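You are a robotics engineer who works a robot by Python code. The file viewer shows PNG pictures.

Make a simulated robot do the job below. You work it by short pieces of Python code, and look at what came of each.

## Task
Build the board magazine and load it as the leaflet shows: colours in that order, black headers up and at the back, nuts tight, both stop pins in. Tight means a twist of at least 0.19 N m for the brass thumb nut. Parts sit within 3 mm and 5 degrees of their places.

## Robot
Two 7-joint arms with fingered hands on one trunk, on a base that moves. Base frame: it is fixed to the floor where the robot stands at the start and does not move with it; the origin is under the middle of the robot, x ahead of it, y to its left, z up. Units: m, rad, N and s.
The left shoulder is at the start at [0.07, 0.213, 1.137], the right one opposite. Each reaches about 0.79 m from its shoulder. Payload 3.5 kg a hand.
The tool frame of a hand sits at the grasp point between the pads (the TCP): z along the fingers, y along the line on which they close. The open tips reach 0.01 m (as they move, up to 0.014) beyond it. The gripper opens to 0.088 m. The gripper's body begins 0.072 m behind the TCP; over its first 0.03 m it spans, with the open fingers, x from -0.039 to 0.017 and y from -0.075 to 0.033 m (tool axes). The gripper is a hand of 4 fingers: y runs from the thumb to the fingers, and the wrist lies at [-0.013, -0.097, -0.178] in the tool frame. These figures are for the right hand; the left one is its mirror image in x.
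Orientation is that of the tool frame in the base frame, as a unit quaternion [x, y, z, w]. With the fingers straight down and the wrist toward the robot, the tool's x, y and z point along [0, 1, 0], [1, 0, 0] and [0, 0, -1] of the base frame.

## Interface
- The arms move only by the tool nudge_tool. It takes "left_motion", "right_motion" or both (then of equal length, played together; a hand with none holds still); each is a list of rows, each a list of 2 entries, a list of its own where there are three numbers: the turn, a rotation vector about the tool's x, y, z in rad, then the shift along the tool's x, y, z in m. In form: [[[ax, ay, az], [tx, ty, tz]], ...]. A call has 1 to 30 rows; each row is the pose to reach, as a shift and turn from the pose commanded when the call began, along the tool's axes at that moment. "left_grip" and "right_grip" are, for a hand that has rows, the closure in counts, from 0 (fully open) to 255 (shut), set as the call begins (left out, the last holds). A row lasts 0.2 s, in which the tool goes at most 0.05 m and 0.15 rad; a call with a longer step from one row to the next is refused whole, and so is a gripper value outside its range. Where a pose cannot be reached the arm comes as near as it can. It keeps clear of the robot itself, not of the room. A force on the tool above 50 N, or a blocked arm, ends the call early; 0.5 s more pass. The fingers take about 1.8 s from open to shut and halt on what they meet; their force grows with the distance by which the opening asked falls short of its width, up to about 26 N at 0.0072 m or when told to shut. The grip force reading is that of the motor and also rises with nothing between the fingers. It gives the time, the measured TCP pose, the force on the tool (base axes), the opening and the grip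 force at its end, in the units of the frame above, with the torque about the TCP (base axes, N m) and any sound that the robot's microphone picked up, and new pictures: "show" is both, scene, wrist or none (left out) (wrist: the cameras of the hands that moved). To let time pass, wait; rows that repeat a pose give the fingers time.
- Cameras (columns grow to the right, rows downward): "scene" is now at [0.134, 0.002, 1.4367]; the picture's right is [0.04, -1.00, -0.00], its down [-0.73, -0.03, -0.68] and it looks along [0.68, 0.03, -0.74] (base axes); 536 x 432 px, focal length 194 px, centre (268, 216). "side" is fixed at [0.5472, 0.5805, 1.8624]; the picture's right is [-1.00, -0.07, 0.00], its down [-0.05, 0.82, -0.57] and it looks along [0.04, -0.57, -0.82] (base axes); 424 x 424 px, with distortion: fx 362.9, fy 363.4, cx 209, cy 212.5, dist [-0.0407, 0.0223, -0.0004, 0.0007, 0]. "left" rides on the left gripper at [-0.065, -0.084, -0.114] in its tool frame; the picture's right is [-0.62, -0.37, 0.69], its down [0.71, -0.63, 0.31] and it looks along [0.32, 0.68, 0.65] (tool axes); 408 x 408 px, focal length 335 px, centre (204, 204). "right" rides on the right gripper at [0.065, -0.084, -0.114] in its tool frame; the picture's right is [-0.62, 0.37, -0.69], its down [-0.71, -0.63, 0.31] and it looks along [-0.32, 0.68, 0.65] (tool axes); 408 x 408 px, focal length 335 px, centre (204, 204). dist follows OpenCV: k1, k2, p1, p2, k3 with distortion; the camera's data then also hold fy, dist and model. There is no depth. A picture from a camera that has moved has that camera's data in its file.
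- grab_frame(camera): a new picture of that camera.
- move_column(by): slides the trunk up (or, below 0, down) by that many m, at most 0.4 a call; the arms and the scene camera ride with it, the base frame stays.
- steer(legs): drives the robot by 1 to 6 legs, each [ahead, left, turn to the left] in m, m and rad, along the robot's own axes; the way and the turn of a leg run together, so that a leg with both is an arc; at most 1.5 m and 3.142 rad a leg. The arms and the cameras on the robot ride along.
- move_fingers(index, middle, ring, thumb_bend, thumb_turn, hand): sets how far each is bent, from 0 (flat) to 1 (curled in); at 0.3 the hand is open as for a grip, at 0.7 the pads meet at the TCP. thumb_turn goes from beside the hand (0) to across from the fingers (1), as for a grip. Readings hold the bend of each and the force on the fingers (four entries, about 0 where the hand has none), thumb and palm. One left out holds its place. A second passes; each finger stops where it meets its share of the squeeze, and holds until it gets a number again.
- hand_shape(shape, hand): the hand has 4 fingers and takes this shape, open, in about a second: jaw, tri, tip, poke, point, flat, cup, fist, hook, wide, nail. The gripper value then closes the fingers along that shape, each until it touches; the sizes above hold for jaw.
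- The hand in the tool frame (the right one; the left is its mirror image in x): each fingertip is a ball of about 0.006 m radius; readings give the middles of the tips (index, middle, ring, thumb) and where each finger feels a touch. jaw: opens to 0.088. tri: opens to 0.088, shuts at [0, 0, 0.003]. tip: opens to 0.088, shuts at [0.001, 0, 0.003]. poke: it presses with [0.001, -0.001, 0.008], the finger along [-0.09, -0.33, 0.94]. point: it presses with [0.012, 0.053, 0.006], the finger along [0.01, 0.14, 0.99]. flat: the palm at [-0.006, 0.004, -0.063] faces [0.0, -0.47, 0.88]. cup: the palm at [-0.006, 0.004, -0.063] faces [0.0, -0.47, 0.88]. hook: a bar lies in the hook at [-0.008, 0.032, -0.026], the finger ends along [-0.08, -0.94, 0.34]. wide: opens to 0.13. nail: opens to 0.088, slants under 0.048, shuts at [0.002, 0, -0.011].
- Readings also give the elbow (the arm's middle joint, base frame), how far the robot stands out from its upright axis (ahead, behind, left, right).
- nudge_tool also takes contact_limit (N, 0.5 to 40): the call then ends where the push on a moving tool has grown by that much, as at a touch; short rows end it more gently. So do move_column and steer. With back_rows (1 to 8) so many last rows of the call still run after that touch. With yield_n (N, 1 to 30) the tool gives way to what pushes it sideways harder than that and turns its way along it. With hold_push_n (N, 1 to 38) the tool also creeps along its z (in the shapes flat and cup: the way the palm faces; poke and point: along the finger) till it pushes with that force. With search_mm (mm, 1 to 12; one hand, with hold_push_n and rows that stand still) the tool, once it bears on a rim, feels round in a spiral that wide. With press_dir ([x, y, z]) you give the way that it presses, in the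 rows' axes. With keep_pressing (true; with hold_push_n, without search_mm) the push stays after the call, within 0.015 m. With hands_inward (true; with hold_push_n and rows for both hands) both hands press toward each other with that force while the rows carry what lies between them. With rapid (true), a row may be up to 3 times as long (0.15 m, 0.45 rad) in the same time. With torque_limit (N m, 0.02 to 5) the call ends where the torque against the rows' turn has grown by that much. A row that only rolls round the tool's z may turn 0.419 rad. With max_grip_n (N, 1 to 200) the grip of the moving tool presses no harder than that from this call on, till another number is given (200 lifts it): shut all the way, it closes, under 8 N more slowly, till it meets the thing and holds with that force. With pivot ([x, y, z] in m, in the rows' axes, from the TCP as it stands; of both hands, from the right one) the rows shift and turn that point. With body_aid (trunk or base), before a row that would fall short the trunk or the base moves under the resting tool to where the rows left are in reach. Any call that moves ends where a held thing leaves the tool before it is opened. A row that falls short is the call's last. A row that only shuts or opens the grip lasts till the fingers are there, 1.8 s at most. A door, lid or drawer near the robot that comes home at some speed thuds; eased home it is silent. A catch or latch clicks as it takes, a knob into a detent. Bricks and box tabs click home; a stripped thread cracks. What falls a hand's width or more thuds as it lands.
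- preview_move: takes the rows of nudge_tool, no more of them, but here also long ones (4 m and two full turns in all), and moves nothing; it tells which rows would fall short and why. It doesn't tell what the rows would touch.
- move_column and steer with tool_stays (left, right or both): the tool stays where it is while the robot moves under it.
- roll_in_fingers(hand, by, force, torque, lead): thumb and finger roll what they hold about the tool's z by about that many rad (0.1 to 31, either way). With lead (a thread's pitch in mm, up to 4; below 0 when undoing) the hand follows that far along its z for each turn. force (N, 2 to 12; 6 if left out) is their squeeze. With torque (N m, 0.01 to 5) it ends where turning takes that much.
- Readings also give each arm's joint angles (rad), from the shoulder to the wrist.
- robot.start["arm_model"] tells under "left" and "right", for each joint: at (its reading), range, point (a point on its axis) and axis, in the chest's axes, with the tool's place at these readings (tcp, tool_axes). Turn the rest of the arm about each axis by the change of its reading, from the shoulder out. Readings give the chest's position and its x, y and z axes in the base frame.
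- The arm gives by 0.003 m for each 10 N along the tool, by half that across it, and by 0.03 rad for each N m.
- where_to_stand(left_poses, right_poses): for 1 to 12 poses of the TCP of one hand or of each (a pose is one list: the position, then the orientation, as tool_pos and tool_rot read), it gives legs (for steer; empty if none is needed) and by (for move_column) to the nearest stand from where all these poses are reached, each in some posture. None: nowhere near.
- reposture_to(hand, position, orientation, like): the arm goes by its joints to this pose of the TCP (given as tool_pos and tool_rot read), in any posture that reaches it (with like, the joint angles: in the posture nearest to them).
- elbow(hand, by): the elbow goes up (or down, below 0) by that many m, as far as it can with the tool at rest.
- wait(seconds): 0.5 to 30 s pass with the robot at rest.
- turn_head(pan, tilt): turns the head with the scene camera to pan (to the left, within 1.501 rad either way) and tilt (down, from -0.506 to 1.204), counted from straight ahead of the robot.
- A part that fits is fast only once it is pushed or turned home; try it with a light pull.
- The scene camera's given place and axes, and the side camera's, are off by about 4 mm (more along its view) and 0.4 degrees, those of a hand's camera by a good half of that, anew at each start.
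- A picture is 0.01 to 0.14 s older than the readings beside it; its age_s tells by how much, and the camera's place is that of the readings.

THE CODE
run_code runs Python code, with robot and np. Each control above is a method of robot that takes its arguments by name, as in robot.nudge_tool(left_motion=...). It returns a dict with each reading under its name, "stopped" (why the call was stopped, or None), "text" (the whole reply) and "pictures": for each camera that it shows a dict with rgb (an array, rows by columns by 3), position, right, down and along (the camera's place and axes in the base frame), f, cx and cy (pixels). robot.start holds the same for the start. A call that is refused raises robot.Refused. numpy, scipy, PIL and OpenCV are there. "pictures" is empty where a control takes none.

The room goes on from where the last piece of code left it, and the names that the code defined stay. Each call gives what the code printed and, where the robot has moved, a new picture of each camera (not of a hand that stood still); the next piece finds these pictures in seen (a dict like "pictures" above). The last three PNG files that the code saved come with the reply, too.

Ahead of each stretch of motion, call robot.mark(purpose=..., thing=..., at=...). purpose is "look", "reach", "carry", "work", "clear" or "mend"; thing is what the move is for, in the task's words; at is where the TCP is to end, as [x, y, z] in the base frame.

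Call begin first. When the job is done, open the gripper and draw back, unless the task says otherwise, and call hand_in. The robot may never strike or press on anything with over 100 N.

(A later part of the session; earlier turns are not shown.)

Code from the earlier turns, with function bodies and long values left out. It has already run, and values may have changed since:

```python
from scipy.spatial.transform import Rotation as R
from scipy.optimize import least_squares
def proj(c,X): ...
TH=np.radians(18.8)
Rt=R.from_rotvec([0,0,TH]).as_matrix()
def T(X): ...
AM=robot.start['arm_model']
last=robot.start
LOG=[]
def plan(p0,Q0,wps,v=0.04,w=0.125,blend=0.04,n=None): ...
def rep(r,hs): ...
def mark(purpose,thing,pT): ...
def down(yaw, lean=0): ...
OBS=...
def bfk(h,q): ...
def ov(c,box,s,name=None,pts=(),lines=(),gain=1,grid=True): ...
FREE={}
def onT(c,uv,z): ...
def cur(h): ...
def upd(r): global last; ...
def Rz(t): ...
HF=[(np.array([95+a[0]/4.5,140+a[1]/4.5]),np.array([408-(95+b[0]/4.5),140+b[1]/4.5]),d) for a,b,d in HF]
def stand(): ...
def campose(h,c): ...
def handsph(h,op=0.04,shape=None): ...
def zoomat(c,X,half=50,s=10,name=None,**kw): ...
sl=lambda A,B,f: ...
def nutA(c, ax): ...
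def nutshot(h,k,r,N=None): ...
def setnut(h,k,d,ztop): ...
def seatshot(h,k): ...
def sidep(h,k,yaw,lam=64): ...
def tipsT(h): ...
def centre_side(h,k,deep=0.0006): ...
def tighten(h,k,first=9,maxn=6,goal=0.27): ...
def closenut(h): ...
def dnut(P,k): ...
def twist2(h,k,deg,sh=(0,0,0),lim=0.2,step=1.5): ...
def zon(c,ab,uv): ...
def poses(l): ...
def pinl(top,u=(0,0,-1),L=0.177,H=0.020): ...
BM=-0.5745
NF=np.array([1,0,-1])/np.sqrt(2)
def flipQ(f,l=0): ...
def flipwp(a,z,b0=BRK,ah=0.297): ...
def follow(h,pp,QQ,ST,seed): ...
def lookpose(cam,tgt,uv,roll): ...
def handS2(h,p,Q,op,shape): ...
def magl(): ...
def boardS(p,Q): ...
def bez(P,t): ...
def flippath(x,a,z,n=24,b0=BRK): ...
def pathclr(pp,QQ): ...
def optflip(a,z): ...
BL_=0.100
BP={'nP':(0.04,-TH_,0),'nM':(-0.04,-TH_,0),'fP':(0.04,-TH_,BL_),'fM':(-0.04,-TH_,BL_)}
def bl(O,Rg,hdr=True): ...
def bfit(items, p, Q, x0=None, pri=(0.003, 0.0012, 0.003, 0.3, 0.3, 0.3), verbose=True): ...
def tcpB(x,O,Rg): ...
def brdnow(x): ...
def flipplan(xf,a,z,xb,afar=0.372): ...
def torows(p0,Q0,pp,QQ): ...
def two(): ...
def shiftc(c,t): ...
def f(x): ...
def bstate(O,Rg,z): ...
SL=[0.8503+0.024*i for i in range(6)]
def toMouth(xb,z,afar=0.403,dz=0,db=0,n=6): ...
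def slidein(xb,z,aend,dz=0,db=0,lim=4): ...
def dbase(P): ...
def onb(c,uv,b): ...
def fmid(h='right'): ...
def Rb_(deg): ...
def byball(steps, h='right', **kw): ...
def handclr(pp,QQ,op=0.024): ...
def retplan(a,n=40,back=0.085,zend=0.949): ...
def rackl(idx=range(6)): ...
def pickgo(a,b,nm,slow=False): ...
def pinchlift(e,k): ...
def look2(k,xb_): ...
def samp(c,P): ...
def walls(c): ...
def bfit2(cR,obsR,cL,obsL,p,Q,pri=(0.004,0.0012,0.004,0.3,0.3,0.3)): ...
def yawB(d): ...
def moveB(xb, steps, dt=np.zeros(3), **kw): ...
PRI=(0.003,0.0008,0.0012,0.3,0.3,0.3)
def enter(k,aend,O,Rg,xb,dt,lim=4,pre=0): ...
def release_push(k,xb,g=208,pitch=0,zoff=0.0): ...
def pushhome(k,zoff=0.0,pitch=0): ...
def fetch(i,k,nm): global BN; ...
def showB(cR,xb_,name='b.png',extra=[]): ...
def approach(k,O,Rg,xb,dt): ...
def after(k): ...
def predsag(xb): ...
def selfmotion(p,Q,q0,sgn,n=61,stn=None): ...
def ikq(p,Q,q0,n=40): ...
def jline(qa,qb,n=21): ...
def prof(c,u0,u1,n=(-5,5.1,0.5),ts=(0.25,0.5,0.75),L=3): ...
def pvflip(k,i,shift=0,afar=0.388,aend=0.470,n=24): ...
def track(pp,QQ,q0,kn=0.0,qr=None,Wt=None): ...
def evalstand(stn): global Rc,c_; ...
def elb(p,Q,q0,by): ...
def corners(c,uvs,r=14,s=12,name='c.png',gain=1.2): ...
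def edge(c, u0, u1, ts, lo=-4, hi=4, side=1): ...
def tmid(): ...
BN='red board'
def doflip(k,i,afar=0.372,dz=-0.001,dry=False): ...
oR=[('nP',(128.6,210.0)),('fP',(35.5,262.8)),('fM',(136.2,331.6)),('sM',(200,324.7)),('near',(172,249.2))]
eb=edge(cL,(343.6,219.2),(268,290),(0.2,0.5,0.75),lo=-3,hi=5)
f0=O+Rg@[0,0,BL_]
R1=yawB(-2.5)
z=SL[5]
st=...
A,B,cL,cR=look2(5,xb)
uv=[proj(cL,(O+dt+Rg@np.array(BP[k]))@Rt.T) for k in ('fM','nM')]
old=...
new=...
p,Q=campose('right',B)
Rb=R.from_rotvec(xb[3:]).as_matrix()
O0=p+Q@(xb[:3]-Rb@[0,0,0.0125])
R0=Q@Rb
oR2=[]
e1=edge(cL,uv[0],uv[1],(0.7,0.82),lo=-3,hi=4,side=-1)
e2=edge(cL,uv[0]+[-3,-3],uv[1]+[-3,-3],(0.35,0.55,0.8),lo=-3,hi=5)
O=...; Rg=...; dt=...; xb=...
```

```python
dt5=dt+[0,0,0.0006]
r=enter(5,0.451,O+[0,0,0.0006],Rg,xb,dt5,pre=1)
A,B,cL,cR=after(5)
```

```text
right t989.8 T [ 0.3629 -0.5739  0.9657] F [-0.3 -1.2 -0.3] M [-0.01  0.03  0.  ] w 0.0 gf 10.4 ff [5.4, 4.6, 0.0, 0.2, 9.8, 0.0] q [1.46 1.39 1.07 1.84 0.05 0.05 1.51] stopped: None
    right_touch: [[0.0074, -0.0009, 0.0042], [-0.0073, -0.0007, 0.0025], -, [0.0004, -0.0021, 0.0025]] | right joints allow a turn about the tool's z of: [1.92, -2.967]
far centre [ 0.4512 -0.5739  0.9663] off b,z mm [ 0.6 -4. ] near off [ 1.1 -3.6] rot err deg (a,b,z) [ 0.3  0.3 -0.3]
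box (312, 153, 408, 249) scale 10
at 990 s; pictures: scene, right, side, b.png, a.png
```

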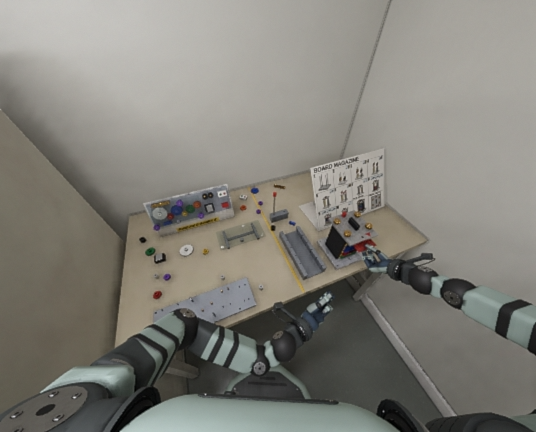

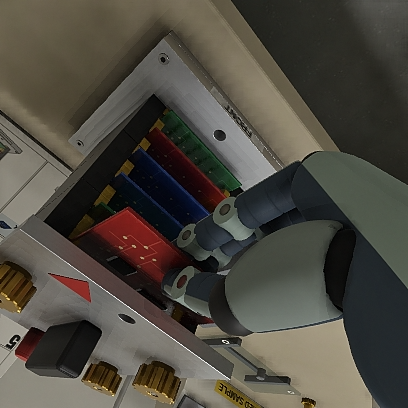

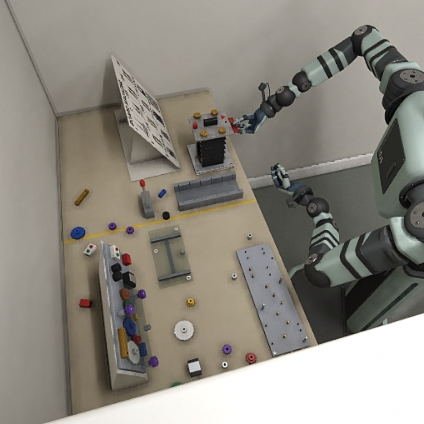

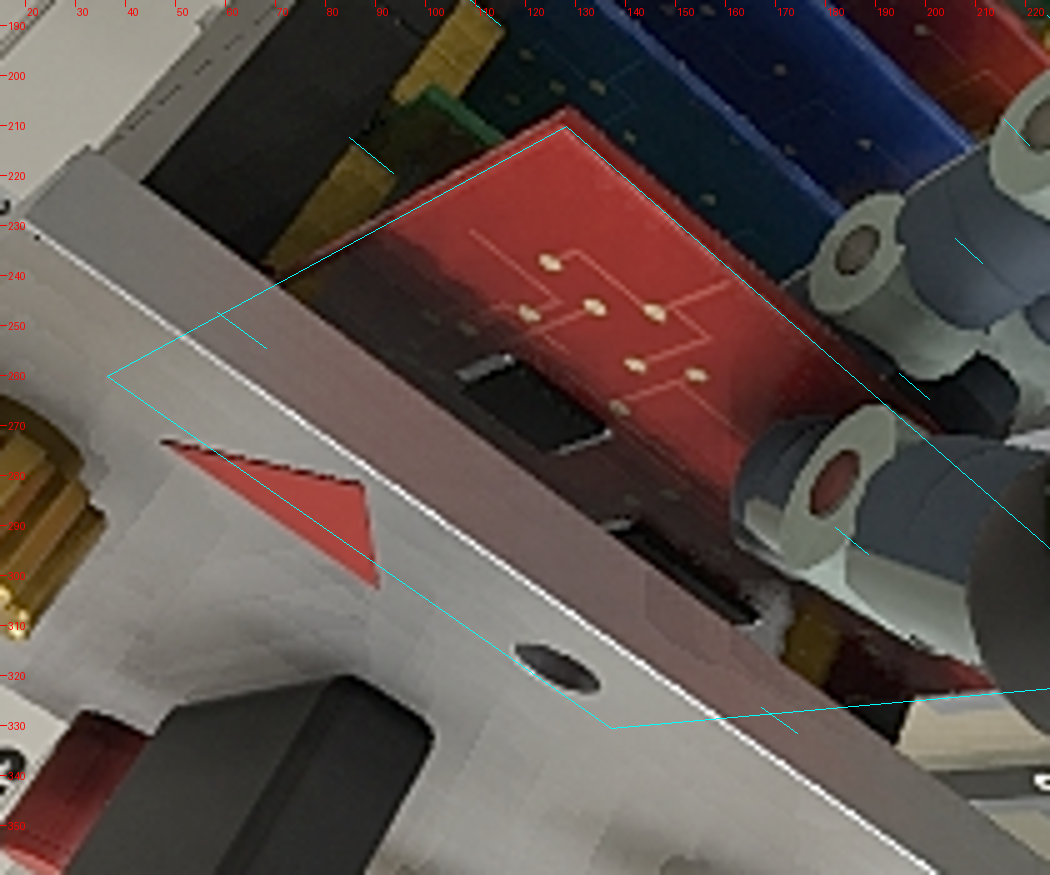

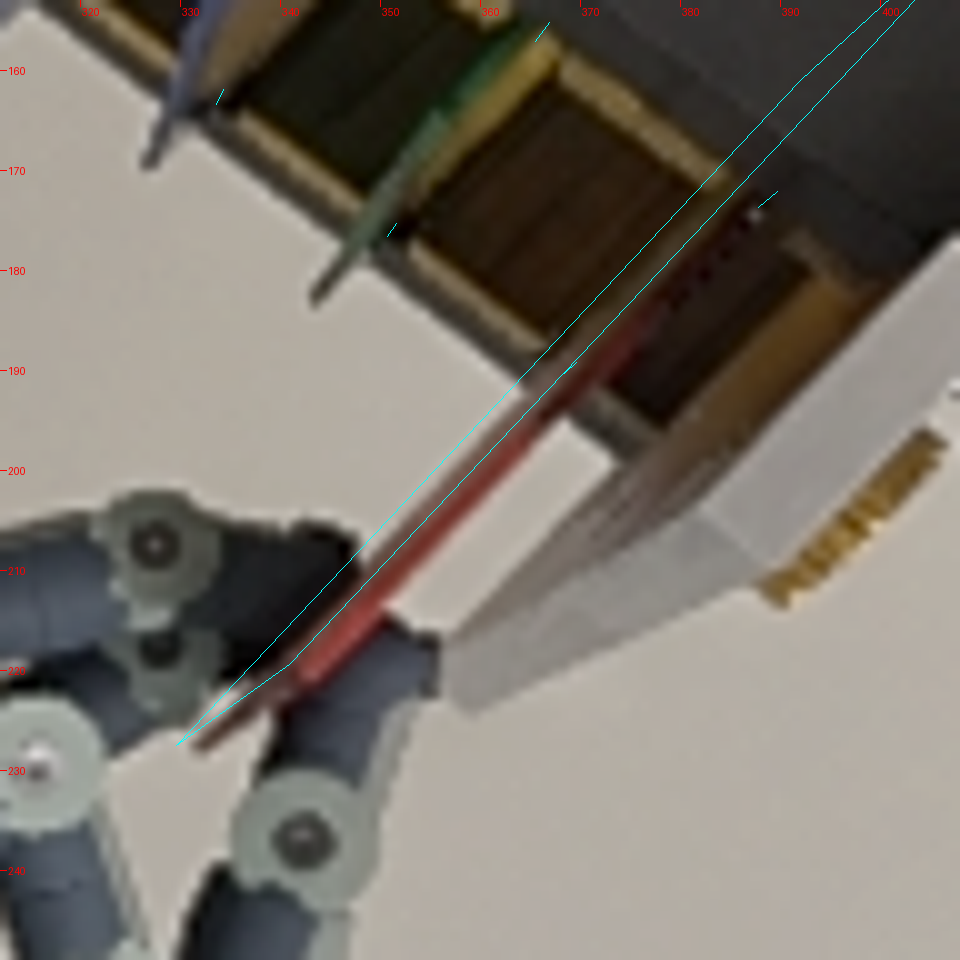

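```python
O,Rg=brdnow(xb);ae=O[0];p,Q=cur('right');z=SL[5]-0.0035;of=np.array([0,0.0228,0.003]);f0=p+Q@of
pts=[f0,f0,f0+[-0.004,0,0],f0+[-0.013,0,0],[ae-0.009,BM,f0[2]+0.001],[ae-0.0135,BM,f0[2]+0.008],[ae-0.0135,BM,z-0.006],[ae-0.013,BM,z-0.0012],[ae-0.013,BM,z]]
pp=[np.array(x)-Q@of for x in pts];S=handsph('right',0.035,'tri')
for pq in pp+[np.array([a,BM,z])-Q@of for a in (0.36,0.375,0.385,0.396)]: X=pq+S[:,:3]@Q.T;print(np.round(pq,4),{o:round(float((OBS[o](X)-S[:,3]).min()*1000),1) for o in ('lid','mag','handle','rodFL','rodFR')})
mark('reach',BN,pp[-1])
r=upd(robot.nudge_tool(right_motion=torows(p,Q,pp,[Q]*len(pp)),right_grip=155));rep(r,['right']);m=fmid();print(m,tmid(),r['right_fingertips'])
A,B,cL,cR=two();zoomat(cL,[0.365,BM,SL[5]+0.01],55,8.5,name='a.png',gain=1.3,pts=[m,tmid()])
```

```text
[ 0.3612 -0.5732  0.9652] {'lid': 7.5, 'mag': 38.1, 'handle': 51.0, 'rodFL': 50.8, 'rodFR': 49.9}
[ 0.3612 -0.5732  0.9652] {'lid': 7.5, 'mag': 38.1, 'handle': 51.0, 'rodFL': 50.8, 'rodFR': 49.9}
[ 0.3572 -0.5732  0.9652] {'lid': 11.5, 'mag': 42.1, 'handle': 55.0, 'rodFL': 53.9, 'rodFR': 53.1}
[ 0.3482 -0.5732  0.9652] {'lid': 20.5, 'mag': 51.1, 'handle': 64.0, 'rodFL': 61.3, 'rodFR': 60.6}
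[ 0.339  -0.5766  0.9662] {'lid': 29.7, 'mag': 60.3, 'handle': 73.1, 'rodFL': 70.9, 'rodFR': 67.1}
[ 0.3345 -0.5766  0.9732] {'lid': 34.8, 'mag': 65.1, 'handle': 77.6, 'rodFL': 74.8, 'rodFR': 71.2}
[ 0.3345 -0.5766  0.9835] {'lid': 37.7, 'mag': 65.1, 'handle': 77.6, 'rodFL': 73.1, 'rodFR': 71.2}
[ 0.335  -0.5766  0.9883] {'lid': 36.6, 'mag': 64.6, 'handle': 77.1, 'rodFL': 71.1, 'rodFR': 71.1}
[ 0.335  -0.5766  0.9895] {'lid': 36.2, 'mag': 64.6, 'handle': 77.1, 'rodFL': 70.8, 'rodFR': 71.2}
[ 0.3568 -0.5766  0.9895] {'lid': 16.5, 'mag': 42.8, 'handle': 55.4, 'rodFL': 51.6, 'rodFR': 52.1}
[ 0.3718 -0.5766  0.9895] {'lid': 6.7, 'mag': 27.8, 'handle': 40.4, 'rodFL': 39.7, 'rodFR': 40.4}
[ 0.3818 -0.5766  0.9895] {'lid': 5.7, 'mag': 17.8, 'handle': 30.4, 'rodFL': 32.9, 'rodFR': 33.6}
[ 0.3928 -0.5766  0.9895] {'lid': 5.7, 'mag': 6.8, 'handle': 19.4, 'rodFL': 27.2, 'rodFR': 28.0}
right t997.0 T [ 0.3352 -0.5784  0.9905] F [-1.  -1.1  0.1] M [0.   0.01 0.02] w 0.0338 gf 0.0 ff [0.1, 0.0, 0.0, 0.0, 0.1, 0.1] q [1.53 1.52 1.09 1.93 0.15 0.02 1.48] stopped: None
    right joints allow a turn about the tool's z of: [1.396, -4.363]
[ 0.3393 -0.5753  0.968 ] [ 0.3377 -0.5799  1.0144] [[0.0067, 0.0228, 0.0043], [-0.0073, 0.0229, 0.0024], [-0.0216, -0.0062, -0.0461], [0.0, -0.0238, 0.0021]]
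box (299, 167, 409, 277) scale 8.5
at 997 s; pictures: scene, right, side, a.png
```

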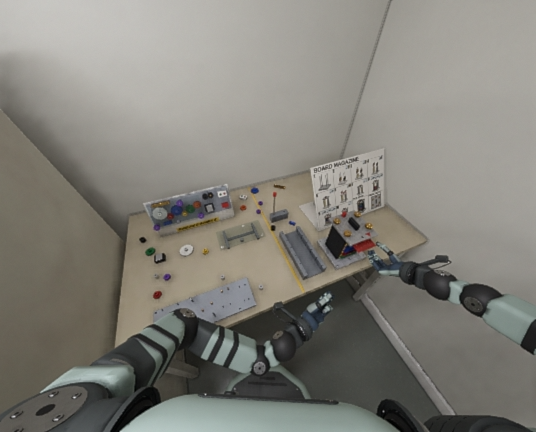

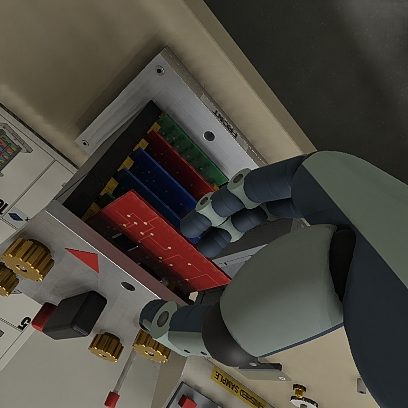

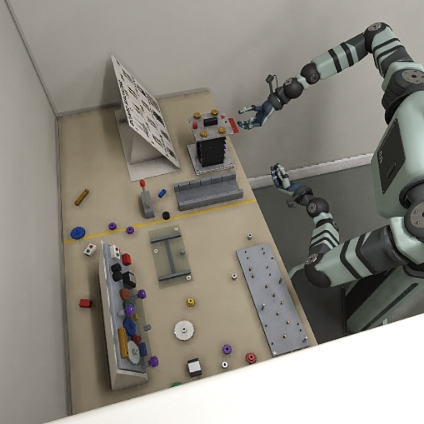

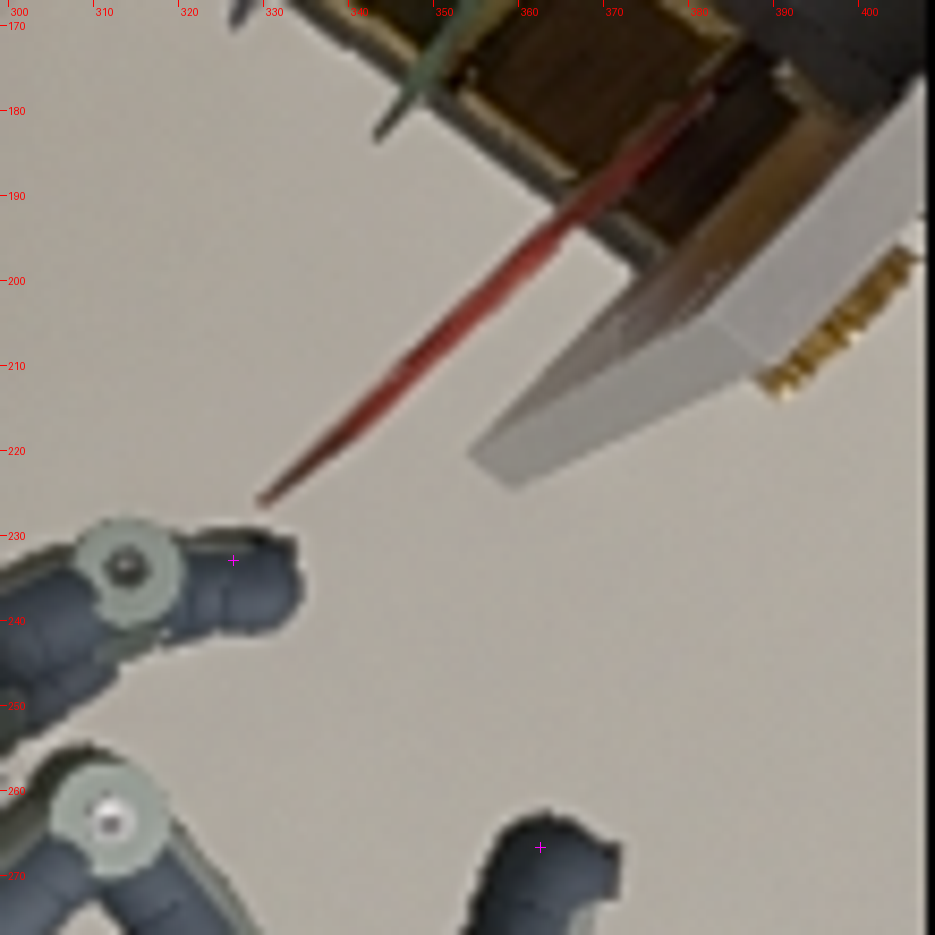

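```python
print('nP',onb(cL,(329.5,226.3),BM-0.04),'nM',onb(cL,(339.3,218.8),BM+0.04))
p,Q=cur('right');t=np.array(last['right_fingertips']);tb=p+t@Q.T;print(tb)
print('mid finger seen',onb(cL,(328.3,235.6),tb[1,1]),'thumb seen',onb(cL,(363,269.3),tb[3,1]))
ov(cL,(305,205,365,255),16,name='a.png',gain=1.3,pts=[tb[0],tb[1]])
print(onT(cR,(132.5,190.5),0.965),onT(cR,(229,281),0.965))
ov(cR,(100,170,260,310),6,name='b.png',gain=1.2,pts=[tb[0],tb[1]])
```

```text
nP [ 0.3521 -0.6145  0.9665] nM [ 0.3512 -0.5345  0.9666]
[[ 0.3402 -0.5823  0.9674]
 [ 0.3385 -0.5683  0.9686]
 [ 0.2901 -0.5558  0.9987]
 [ 0.3377 -0.5799  1.0144]]
mid finger seen [ 0.3377 -0.5683  0.9708] thumb seen [ 0.3361 -0.5799  1.0164]
[ 0.3514 -0.6142  0.965 ] [ 0.3545 -0.5361  0.965 ]
at 997 s; pictures: a.png, b.png
```

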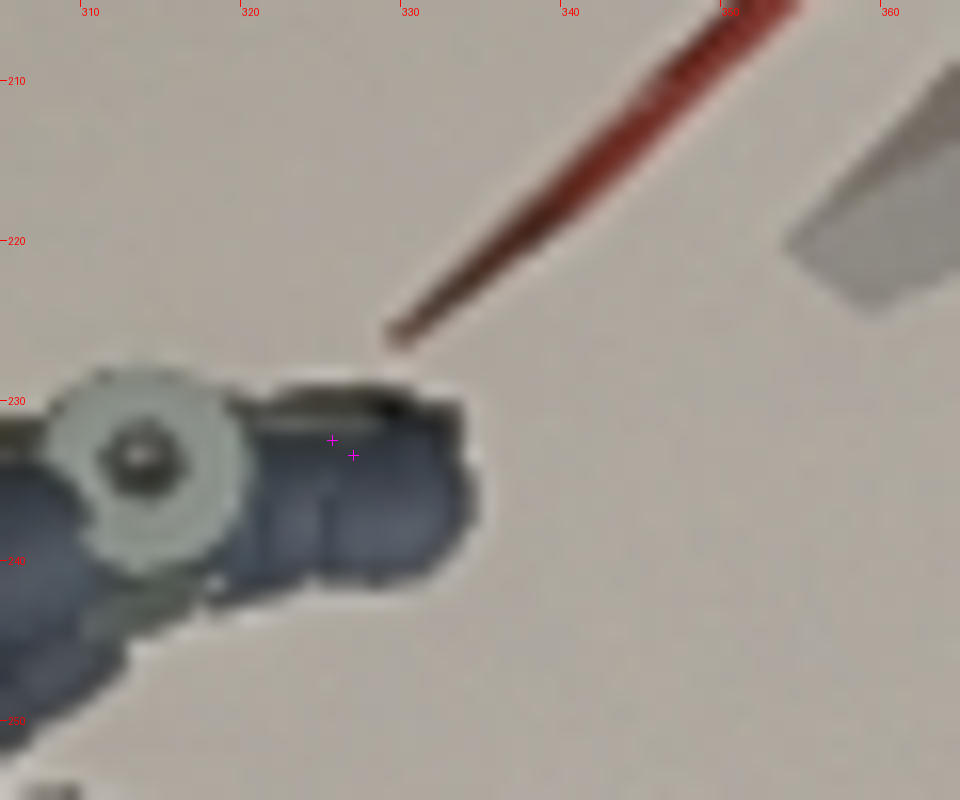

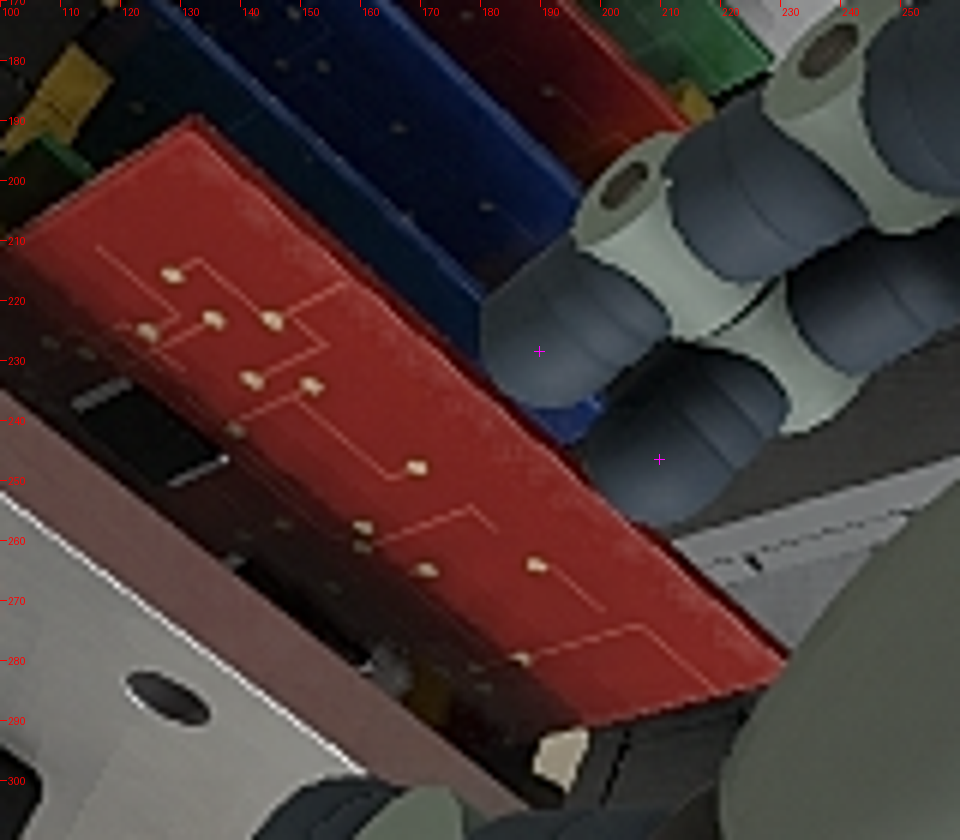

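```python
m=fmid();As=np.r_[0.3405,0.342,np.arange(0.346,0.390,0.005),np.arange(0.391,0.4005,0.0015)]
Z=np.r_[0.966,np.interp(As[1:],[0.342,0.35,0.38],[0.9643,0.9643,0.9657])]
mark('work',BN,[0.39,BM,0.988])
r=byball([([a,BM,z_],0) for a,z_ in zip(As,Z)],contact_limit=2.5)
A,B,cL,cR=two();Oh=np.array([0.4,BM,SL[5]-0.0005])
zoomat(cL,[0.39,BM,SL[5]-0.01],45,10.5,name='a.png',gain=1.5,pts=[fmid()]);ov(cR,(20,100,270,360),3.8,name='b.png',gain=1.3)
```

```text
right t1000.8 T [ 0.3905 -0.5784  0.9881] F [-0.4 -0.6 -0.4] M [-0.03  0.05 -0.02] w 0.0339 gf 0.0 ff [0.1, 0.9, 0.0, 0.0, 0.0, 0.0] q [1.53 1.34 1.09 1.81 0.13 0.06 1.57] stopped: stopped in row 16 (right hand): the force on the tool changed by as much as was asked; the commanded pose now lies on the row's line, as far along as the tool got
    right_touch: [-, [-0.0105, 0.0229, 0.0099], -, -] | right joints allow a turn about the tool's z of: [1.92, -4.712] | stopped in row 16 (right hand): the force on the tool changed by as much as was asked; the commanded pose now lies on the row's line, as far along as the tool got
ball [ 0.3938 -0.5722  0.9662]
box (310, 146, 400, 236) scale 10.5
at 1001 s; pictures: scene, right, side, a.png, b.png
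```

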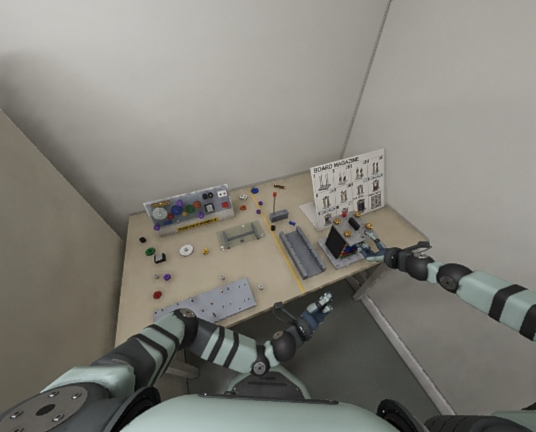

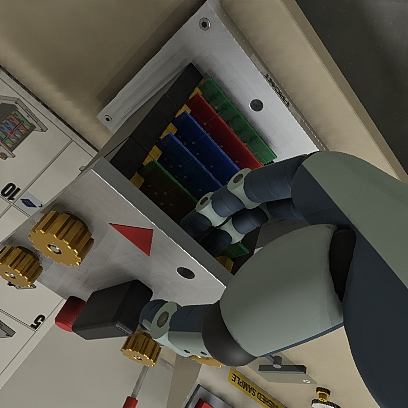

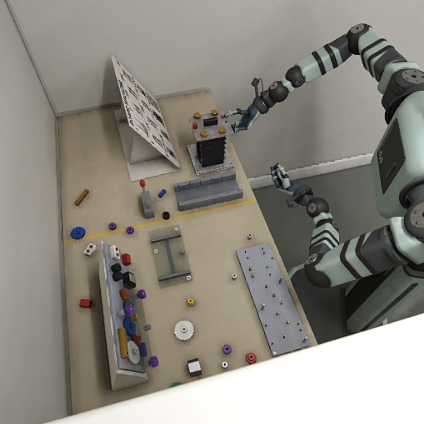

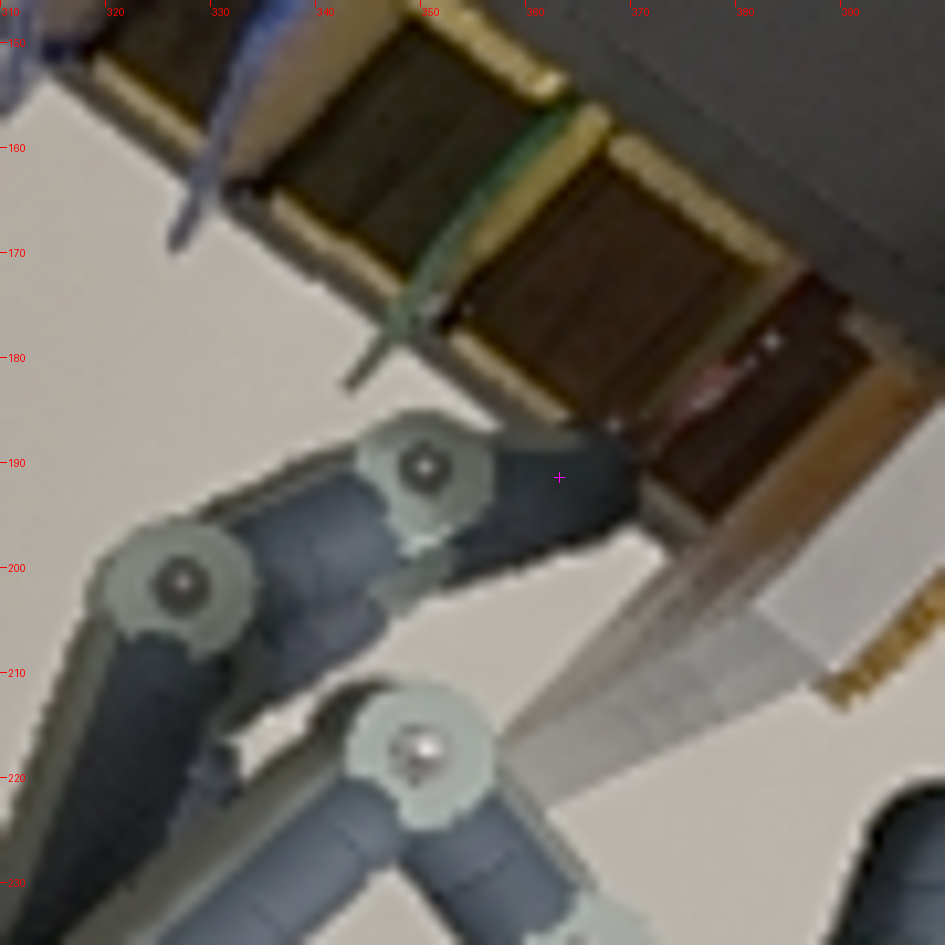

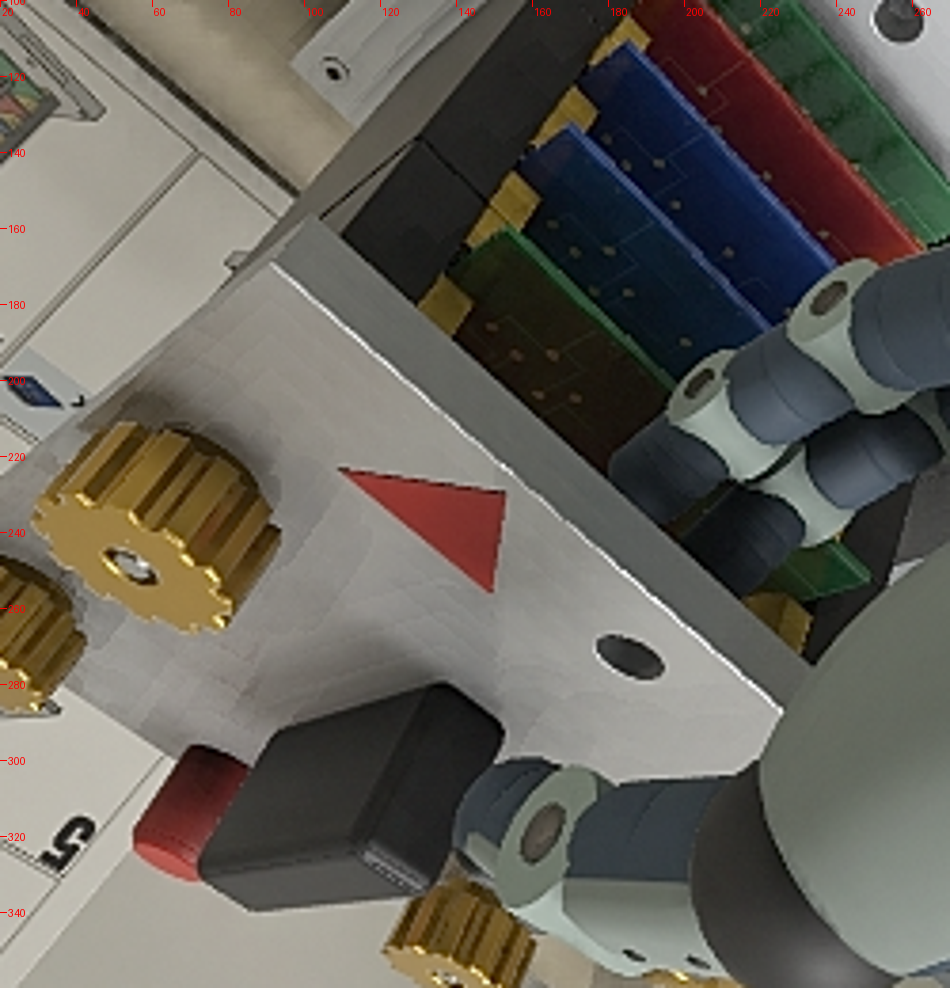

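```python
print(FREE.get('p1'),{k:v for k,v in FREE.items() if 'p1' in k or 'pin' in k}, LPF if 'LPF' in globals() else None, HF if 'HF' in globals() else None)
st0=stand();q_now=np.array(last['right_joint angles'])
def retplan2(pend,yaw=0,n=40):
    p,Q=cur('right');t=np.linspace(0,1,n)
    P=np.array([[*p,1],[p[0]-0.09,p[1],p[2]+0.002,1],[0.27,-0.54,1.06,0.7],[0.32,-0.49,1.10,0.2],[*pend,0]]);Y=bez(P,t)
    dq=R.from_matrix(Q@flipQ(1).T).as_rotvec()
    QQ=R.from_rotvec(np.radians(yaw)*(1-Y[:,3:])**2*[0,0,1]).as_matrix()@R.from_rotvec(dq*(Y[:,3:]**1.5)).as_matrix()@R.from_rotvec(NF*np.pi*Y[:,3:]).as_matrix()@down(0)
    return list(zip(Y[1:,:3],QQ[1:]))
lo,hi=AM['right']['_rg'].T
for da,dy in ((0.0,0.3),(0.03,0.3),(0.02,0.4),(0.04,0.2),(0.05,0.25)):
  for yins in (0,-30):
    Rc=Rz(st0[2]);c_=st0[[0,1,3]]
    wp=retplan2([0.47,-0.50,1.10],yaw=-np.degrees(dy));p2,Q2=plan(*cur('right'),wp,v=0.012,w=0.04,blend=0.001);qs,_=track(p2,Q2,q_now,0.0005);m0=np.minimum(qs-lo,hi-qs).min()
    s1=st0+[da,0,dy,0];p1_=Rz(dy)@(p2[-1]-c_)+s1[[0,1,3]];Q1_=Rz(dy)@Q2[-1];Rc=Rz(s1[2]);c_=s1[[0,1,3]];q=qs[-1];out=[]
    for w in ([([0.722,-0.37,1.03],down(0)),([0.722,-0.37,0.995],down(0))],[([0.722,-0.37,1.06],down(0)),([0.6,-0.42,1.2],down(yins/3)),([0.392,-0.575,1.2],down(yins))],[([0.392,-0.575,1.0],down(yins))]):
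        pa,Qa=plan(p1_,Q1_,[(np.array(a),b) for a,b in w],v=0.012,w=0.04,blend=0.001);qs,el=track(pa,Qa,q,0.0005);q=qs[-1];p1_,Q1_=pa[-1],Qa[-1];out.append('m%.2f %s'%(np.minimum(qs-lo,hi-qs).min(),np.round(q,2)))
    print(da,dy,yins,'ret m %.2f'%m0,*out,sep=' | ')
```

```text
[ 0.7228 -0.3726  0.989 ] {'p1': array([ 0.7228, -0.3726,  0.989 ])} None [(array([144.5556, 353.5556]), array([257.8889, 341.3333]), 0.12), (array([180.5556, 376.    ]), array([223., 362.]), 0.11), (array([202.3333, 366.4444]), array([202.1111, 352.2222]), 0.104), (array([219.6667, 184.4444]), array([186.5556, 180.6667]), 0.178), (array([244.3333, 176.    ]), array([162.5556, 172.    ]), 0.165), (array([302.1111, 164.    ]), array([106.5556, 159.7778]), 0.132), (array([341.6667, 300.4444]), array([ 69.6667, 286.    ]), 0.083), (array([262.7778, 214.8889]), array([143.6667, 210.    ]), 0.19), (array([253.2222, 356.6667]), array([153.2222, 342.4444]), 0.095)]
0.0 | 0.3 | 0 | ret m 0.45 | m0.17 [ 1.53  0.1   0.36  0.2   0.19 -0.68 -0.51] | m0.00 [ 2.97  1.36  0.65  1.58  1.38 -0.21 -1.5 ] | m0.00 [ 2.75  1.71  0.46  1.71  1.01  0.08 -1.67]
0.0 | 0.3 | -30 | ret m 0.45 | m0.17 [ 1.53  0.1   0.36  0.2   0.19 -0.68 -0.51] | m0.00 [ 2.97  1.29  0.61  1.76  1.44  0.06 -0.86] | m0.00 [ 2.71  1.6   0.39  1.89  1.02  0.44 -0.99]
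0.03 | 0.3 | 0 | ret m 0.45 | m0.48 [ 1.65  0.35  1.04  0.68  0.67 -0.2  -1.11] | m0.00 [ 2.97  1.49  0.83  1.63  1.47 -0.13 -1.54] | m0.00 [ 2.67  1.87  0.69  1.78  1.17  0.14 -1.74]
0.03 | 0.3 | -30 | ret m 0.45 | m0.48 [ 1.65  0.35  1.04  0.68  0.67 -0.2  -1.11] | m0.00 [ 2.97  1.42  0.74  1.83  1.47  0.11 -0.87] | m0.00 [ 2.62  1.8   0.65  1.96  1.19  0.51 -1.08]
0.02 | 0.4 | 0 | ret m 0.41 | m0.43 [ 1.68  0.52  1.04  0.81  0.67 -0.14 -1.1 ] | m0.00 [ 2.9   1.6   1.17  1.58  1.47  0.   -1.6 ] | m0.00 [ 1.9   1.88  1.27  1.81  0.97  0.03 -1.68]
0.02 | 0.4 | -30 | ret m 0.41 | m0.43 [ 1.68  0.52  1.04  0.81  0.67 -0.14 -1.1 ] | m0.00 [ 2.97  1.55  1.08  1.8   1.47  0.2  -0.91] | m0.00 [ 1.71  1.83  1.4   1.99  1.01  0.42 -1.04]
0.04 | 0.2 | 0 | ret m 0.49 | m0.46 [ 1.62  0.15  0.99  0.49  0.65 -0.31 -1.11] | m0.06 [ 2.71  1.37  0.95  1.65  1.41 -0.21 -1.49] | m0.07 [ 2.39  1.6   0.69  1.8   0.87  0.02 -1.59]
0.04 | 0.2 | -30 | ret m 0.49 | m0.46 [ 1.62  0.15  0.99  0.49  0.65 -0.31 -1.11] | m0.00 [ 2.75  1.3   0.89  1.82  1.47  0.06 -0.84] | m0.00 [ 2.42  1.52  0.62  1.96  0.95  0.41 -0.95]
0.05 | 0.25 | 0 | ret m 0.47 | m0.51 [ 1.67  0.36  1.07  0.8   0.67 -0.14 -1.1 ] | m0.00 [ 2.89  1.48  0.89  1.67  1.47 -0.16 -1.52] | m0.00 [ 2.71  1.86  0.63  1.81  1.17  0.14 -1.73]
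0.05 | 0.25 | -30 | ret m 0.47 | m0.51 [ 1.67  0.36  1.07  0.8   0.67 -0.14 -1.1 ] | m0.00 [ 2.97  1.39  0.72  1.87  1.47  0.08 -0.86] | m0.00 [ 2.72  1.8   0.55  1.99  1.21  0.51 -1.08]
at 1001 s; pictures: none, as the robot has not moved
```

```python
import itertools,time
def trackB(h,pp,QQ,ST,q0,kn=0.0005,it=4):
    S=np.array(ST,float);Rcs=R.from_rotvec(np.c_[0*S[:,0],0*S[:,0],S[:,2]]).as_matrix();c=S[:,[0,1,3]];q=np.array(q0,float)*np.ones((len(S),1));lo,hi=AM[h]['_rg'].T;m=np.full(len(S),9.);lo2=lo.copy();lo2[3]=0.25;mid=(lo+hi)/2
    for p,Q in zip(pp,QQ):
        pc=np.einsum('nji,nj->ni',Rcs,p-c);Qc=Rcs.transpose(0,2,1)@Q
        for j in range(it):
            pp_,QQ_,pts,axs=bfk(h,q);e=np.c_[pc-pp_,0.3*R.from_matrix(Qc@QQ_.transpose(0,2,1)).as_rotvec()]
            J=np.concatenate([np.cross(axs,pp_[:,None]-pts),0.3*axs],2).transpose(0,2,1);Ji=J.transpose(0,2,1)@np.linalg.inv(J@J.transpose(0,2,1)+1e-5*np.eye(6))
            g=kn*8/it*(mid-q);dq=(Ji@e[...,None])[...,0]+g-(Ji@(J@g[...,None]))[...,0];q=np.clip(q+np.clip(dq,-0.15,0.15),lo,hi)
        m=np.minimum(m,np.minimum(q-lo2,hi-q).min(1))
    return q,m
t0=time.time()
ST=np.array([[a,b,y,st0[3]] for a in (0.01,0.04,0.07) for b in (-0.12,-0.044,0.03,0.1) for y in (-0.416,-0.25,-0.1,0.05)])
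Rc=Rz(st0[2]);c_=st0[[0,1,3]]
wp=retplan2([0.47,-0.50,1.08],yaw=-10);p2,Q2=plan(*cur('right'),wp,v=0.02,w=0.07,blend=0.001);qs,_=track(p2,Q2,q_now,0.0008);qr=qs[-1];print(np.round(qr,2))
res=[]
for yp,yi,ln in itertools.product((0,25),(-60,-30,0,30,60),(0,-25,25,-45,45)):
    # first leg: in the robot's frame from the ride-along pose to the pin
    w=[([0.722,-0.37,0.995],down(yp,ln))]
    q=np.tile(qr,(len(ST),1));q,m=trackB('right',[np.array(w[0][0])]*12,[w[0][1]]*12,ST,q)
    pa,Qa=plan(np.array(w[0][0]),w[0][1],[(np.array([0.722,-0.37,1.06]),down(yp,ln)),(np.array([0.56,-0.42,1.185]),down((yp+yi)/2,ln)),(np.array([0.392,-0.575,1.185]),down(yi,ln)),(np.array([0.392,-0.575,1.0]),down(yi,ln))],v=0.025,w=0.08,blend=0.001)
    q,m=trackB('right',np.r_[[np.array(w[0][0])],pa],np.r_[[w[0][1]],Qa],ST,q)
    j=np.argsort(-m)[:2]
    for jj in j: res.append((m[jj],yp,yi,ln,ST[jj,:3],q[jj]))
res.sort(key=lambda x:-x[0])
for x in res[:25]: print(round(x[0],2),x[1:4],np.round(x[4],3),np.round(x[5],2))
print([ (round(x[0],2),x[1:4],np.round(x[4],3)) for x in res if x[3]==0][:6]);print(time.time()-t0)
```

```text
[ 1.95  0.77  1.18  1.53  0.9   0.05 -1.03]
0.44 (0, 60, 25) [ 0.07 -0.12 -0.25] [ 2.05  0.88  0.39  1.26  0.53 -1.25 -2.05]
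0.4 (0, 60, 25) [ 0.04 -0.12 -0.1 ] [ 2.13  1.02  0.32  1.23  0.66 -1.26 -2.15]
0.36 (25, -30, -45) [ 0.04  0.1  -0.25] [ 2.1   0.81  0.32  1.52  0.84  0.57 -0.92]
0.35 (0, 60, 0) [ 0.07  -0.044 -0.25 ] [ 2.2   1.14  0.48  1.31  0.74 -0.94 -2.5 ]
0.34 (25, 30, -45) [ 0.07  -0.044 -0.416] [ 2.16  1.4   0.54  2.07  0.16  0.4  -2.47]
0.32 (25, 60, -25) [ 0.04 -0.12 -0.25] [ 2.29  1.5   0.66  1.91  0.66 -0.26 -2.54]
0.31 (0, -30, 45) [ 0.07 -0.12 -0.1 ] [ 2.    2.14  1.01  2.02  0.62 -0.15 -1.01]
0.3 (25, 0, -45) [ 0.07   0.03  -0.416] [ 2.18  1.05  0.43  1.91  0.35  0.73 -1.75]
0.3 (25, -30, -45) [ 0.07  0.1  -0.25] [ 2.18  0.92  0.3   1.63  0.85  0.65 -0.96]
0.27 (25, 60, -25) [ 0.07  0.1  -0.25] [ 2.08  1.21  0.28  0.93  0.02 -1.09 -2.46]
0.26 (25, 60, 0) [ 0.07 -0.12 -0.25] [ 2.3   1.24  0.52  1.66  0.74 -0.69 -2.32]
0.26 (25, 0, -25) [ 0.07  -0.044 -0.416] [ 2.11  1.17  0.74  2.    0.65  0.5  -1.51]
0.26 (25, 30, -25) [ 0.07  -0.044 -0.416] [ 2.17  1.31  0.68  1.88  0.47  0.02 -2.14]
0.25 (25, 30, -25) [ 0.04 -0.12 -0.25] [ 2.24  1.53  0.72  2.14  0.65  0.28 -2.04]
0.25 (25, 60, 0) [ 0.07  0.03 -0.1 ] [ 2.33  1.18 -0.01  1.    0.42 -1.26 -2.45]
0.25 (25, 0, -45) [ 0.01  -0.044 -0.25 ] [ 2.15  1.05  0.54  2.03  0.69  0.9  -1.4 ]
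0.24 (25, 60, -45) [ 0.07   0.1   -0.416] [ 1.89  1.14  0.44  1.08 -0.34 -0.8  -2.49]
0.21 (0, -30, 45) [ 0.04 -0.12 -0.1 ] [ 1.92  2.    0.98  1.97  0.48 -0.13 -0.93]
0.21 (0, -60, 45) [ 0.07  -0.044 -0.1  ] [ 2.02  2.24  1.    2.08  0.5   0.27 -0.77]
0.2 (25, 0, -25) [ 0.04  -0.044 -0.25 ] [ 2.37  1.38  0.52  2.02  0.71  0.52 -1.55]
0.2 (25, 60, -45) [ 0.07  -0.12  -0.416] [ 2.02  1.46  0.72  2.08  0.24 -0.03 -2.8 ]
0.2 (0, 60, 0) [ 0.07  0.03 -0.1 ] [ 2.21  1.18  0.19  0.92  0.72 -1.26 -2.7 ]
0.2 (0, 30, -45) [ 0.07  -0.044 -0.25 ] [ 2.47  2.01  0.62  2.14  0.63  0.43 -2.73]
0.2 (0, 30, 0) [ 0.07  0.1  -0.1 ] [ 2.18  1.3   0.28  0.77  0.53 -1.12 -2.2 ]
0.19 (0, 30, 45) [ 0.04 -0.12 -0.1 ] [ 1.85  1.24  0.74  1.11  0.78 -1.28 -1.75]
[(np.float64(0.35), (0, 60, 0), array([ 0.07 , -0.044, -0.25 ])), (np.float64(0.26), (25, 60, 0), array([ 0.07, -0.12, -0.25])), (np.float64(0.25), (25, 60, 0), array([ 0.07,  0.03, -0.1 ])), (np.float64(0.2), (0, 60, 0), array([ 0.07,  0.03, -0.1 ])), (np.float64(0.2), (0, 30, 0), array([ 0.07,  0.1 , -0.1 ])), (np.float64(0.17), (25, 30, 0), array([ 0.07, -0.12, -0.25]))]
13.93046760559082
at 1001 s; pictures: none, as the robot has not moved
```

```python
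seenS=[]
for r_ in LOG:
    x,y,hd=r_['robot x, y, heading'];s_=tuple(np.round(np.r_[T([x,y,0])[:2],hd-TH],2))
    if s_ not in seenS: seenS.append(s_)
print([tuple(float(v) for v in s_) for s_ in seenS])
ST=np.array([[a,b,y,st0[3]] for a in (0.02,0.04,0.06,0.08) for b in (-0.13,-0.09,-0.044,0.0) for y in (-0.35,-0.28,-0.2,-0.1)])
res=[]
for yp,yi in itertools.product((-10,0,15),(50,65,80)):
    w=(np.array([0.722,-0.37,0.995]),down(yp))
    q=np.tile(qr,(len(ST),1));q,m0=trackB('right',[w[0]]*12,[w[1]]*12,ST,q);qp=q.copy()
    pa,Qa=plan(*w,[(np.array([0.722,-0.37,1.06]),down(yp)),(np.array([0.56,-0.42,1.185]),down((yp+yi)/2)),(np.array([0.392,-0.575,1.185]),down(yi)),(np.array([0.392,-0.575,1.0]),down(yi))],v=0.025,w=0.08,blend=0.001)
    q,m=trackB('right',np.r_[[w[0]],pa],np.r_[[w[1]],Qa],ST,q)
    for jj in range(len(ST)): res.append((m[jj],yp,yi,ST[jj,:3],qp[jj],q[jj]))
res.sort(key=lambda x:-x[0])
for amax in (0.021,0.041,0.061,0.081):
    for x in [x for x in res if x[3][0]<amax][:4]: print(round(x[0],2),x[1:3],np.round(x[3],3),np.round(x[4],2),np.round(x[5],2))
for yi in (50,65,80):
    for op in (0.016,0.028):
        S=handsph('right',op,'tri');X=np.array([0.3918,-0.5747,1.001])+S[:,:3]@down(yi).T;print(yi,op,{o:round(float((OBS[o](X)-S[:,3]).min()*1000),1) for o in ('lid','handle','rodFL','rodFR','leaf')})
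S=handsph('right',0.035,'tri');X=np.array([0.722,-0.37,0.995])+S[:,:3]@down(0).T;print({o:round(float((OBS[o](X)-S[:,3]).min()*1000),1) for o in ('leaf','prop','rack')})
```

```text
[(0.0, 0.0, -0.33), (0.1, -0.35, -0.32), (0.26, -0.27, -0.95), (0.1, -0.3, -0.45), (0.03, -0.25, -0.55), (0.01, -0.04, -0.42)]
0.25 (0, 80) [ 0.02 -0.13 -0.1 ] [ 1.64  0.15  0.97  0.59  0.68 -0.21 -0.96] [ 2.29  1.13  0.4   1.46  0.79 -0.93 -2.64]
0.24 (0, 80) [ 0.02 -0.09 -0.1 ] [ 1.64  0.2   0.94  0.54  0.64 -0.28 -1.  ] [ 2.27  1.06  0.27  1.3   0.69 -1.09 -2.67]
0.24 (15, 80) [ 0.02 -0.13 -0.1 ] [ 1.62  0.16  0.92  0.51  0.55 -0.43 -1.16] [ 2.33  1.11  0.31  1.48  0.7  -0.95 -2.58]
0.22 (0, 65) [ 0.02 -0.09 -0.1 ] [ 1.64  0.2   0.94  0.54  0.64 -0.28 -1.  ] [ 2.33  1.25  0.43  1.4   0.83 -0.86 -2.52]
0.34 (0, 65) [ 0.04  0.   -0.1 ] [ 1.65  0.39  0.92  0.59  0.58 -0.34 -1.1 ] [ 2.21  1.13  0.19  1.01  0.58 -1.23 -2.57]
0.31 (15, 80) [ 0.04  -0.044 -0.1  ] [ 1.65  0.36  0.91  0.61  0.51 -0.46 -1.25] [ 2.28  1.03  0.05  1.18  0.46 -1.24 -2.63]
0.3 (0, 80) [ 0.04 -0.13 -0.2 ] [ 1.63  0.03  0.99  0.55  0.69 -0.22 -0.97] [ 2.2   1.04  0.49  1.48  0.73 -0.94 -2.59]
0.28 (-10, 65) [ 0.04  0.   -0.1 ] [ 1.66  0.38  0.95  0.63  0.66 -0.21 -0.97] [ 2.18  1.13  0.24  0.99  0.66 -1.23 -2.63]
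0.36 (-10, 65) [ 0.06  0.   -0.2 ] [ 1.65  0.26  0.96  0.61  0.67 -0.21 -0.97] [ 2.11  1.04  0.31  1.03  0.58 -1.22 -2.56]
0.34 (15, 80) [ 0.06  -0.044 -0.2  ] [ 1.64  0.25  0.92  0.59  0.52 -0.47 -1.25] [ 2.2   0.95  0.14  1.2   0.41 -1.24 -2.58]
0.34 (0, 65) [ 0.04  0.   -0.1 ] [ 1.65  0.39  0.92  0.59  0.58 -0.34 -1.1 ] [ 2.21  1.13  0.19  1.01  0.58 -1.23 -2.57]
0.33 (0, 80) [ 0.06 -0.13 -0.28] [ 1.63 -0.03  1.04  0.57  0.71 -0.18 -1.  ] [ 2.14  0.98  0.56  1.49  0.72 -0.93 -2.58]
0.39 (-10, 65) [ 0.08  0.   -0.28] [ 1.66  0.2   0.99  0.64  0.68 -0.18 -0.97] [ 2.07  0.98  0.36  1.05  0.55 -1.21 -2.54]
0.39 (-10, 50) [ 0.08  0.   -0.28] [ 1.66  0.2   0.99  0.64  0.68 -0.18 -0.97] [ 2.13  1.14  0.52  1.18  0.7  -0.96 -2.42]
0.37 (15, 80) [ 0.08  -0.044 -0.28 ] [ 1.65  0.19  0.96  0.62  0.53 -0.44 -1.27] [ 2.16  0.88  0.2   1.22  0.4  -1.23 -2.57]
0.36 (-10, 65) [ 0.06  0.   -0.2 ] [ 1.65  0.26  0.96  0.61  0.67 -0.21 -0.97] [ 2.11  1.04  0.31  1.03  0.58 -1.22 -2.56]
50 0.016 {'lid': 1.0, 'handle': 0.1, 'rodFL': 10.7, 'rodFR': 28.2, 'leaf': 215.4}
50 0.028 {'lid': 1.0, 'handle': -0.4, 'rodFL': 7.5, 'rodFR': 28.4, 'leaf': 214.9}
65 0.016 {'lid': 1.0, 'handle': 5.1, 'rodFL': 11.9, 'rodFR': 24.0, 'leaf': 216.4}
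65 0.028 {'lid': 1.0, 'handle': 4.7, 'rodFL': 8.1, 'rodFR': 22.9, 'leaf': 216.4}
80 0.016 {'lid': 1.0, 'handle': 8.8, 'rodFL': 10.0, 'rodFR': 19.6, 'leaf': 219.6}
80 0.028 {'lid': 1.0, 'handle': 10.7, 'rodFL': 6.3, 'rodFR': 17.3, 'leaf': 219.6}
{'leaf': 124.6, 'prop': 196.0, 'rack': 107.3}
at 1001 s; pictures: none, as the robot has not moved
```

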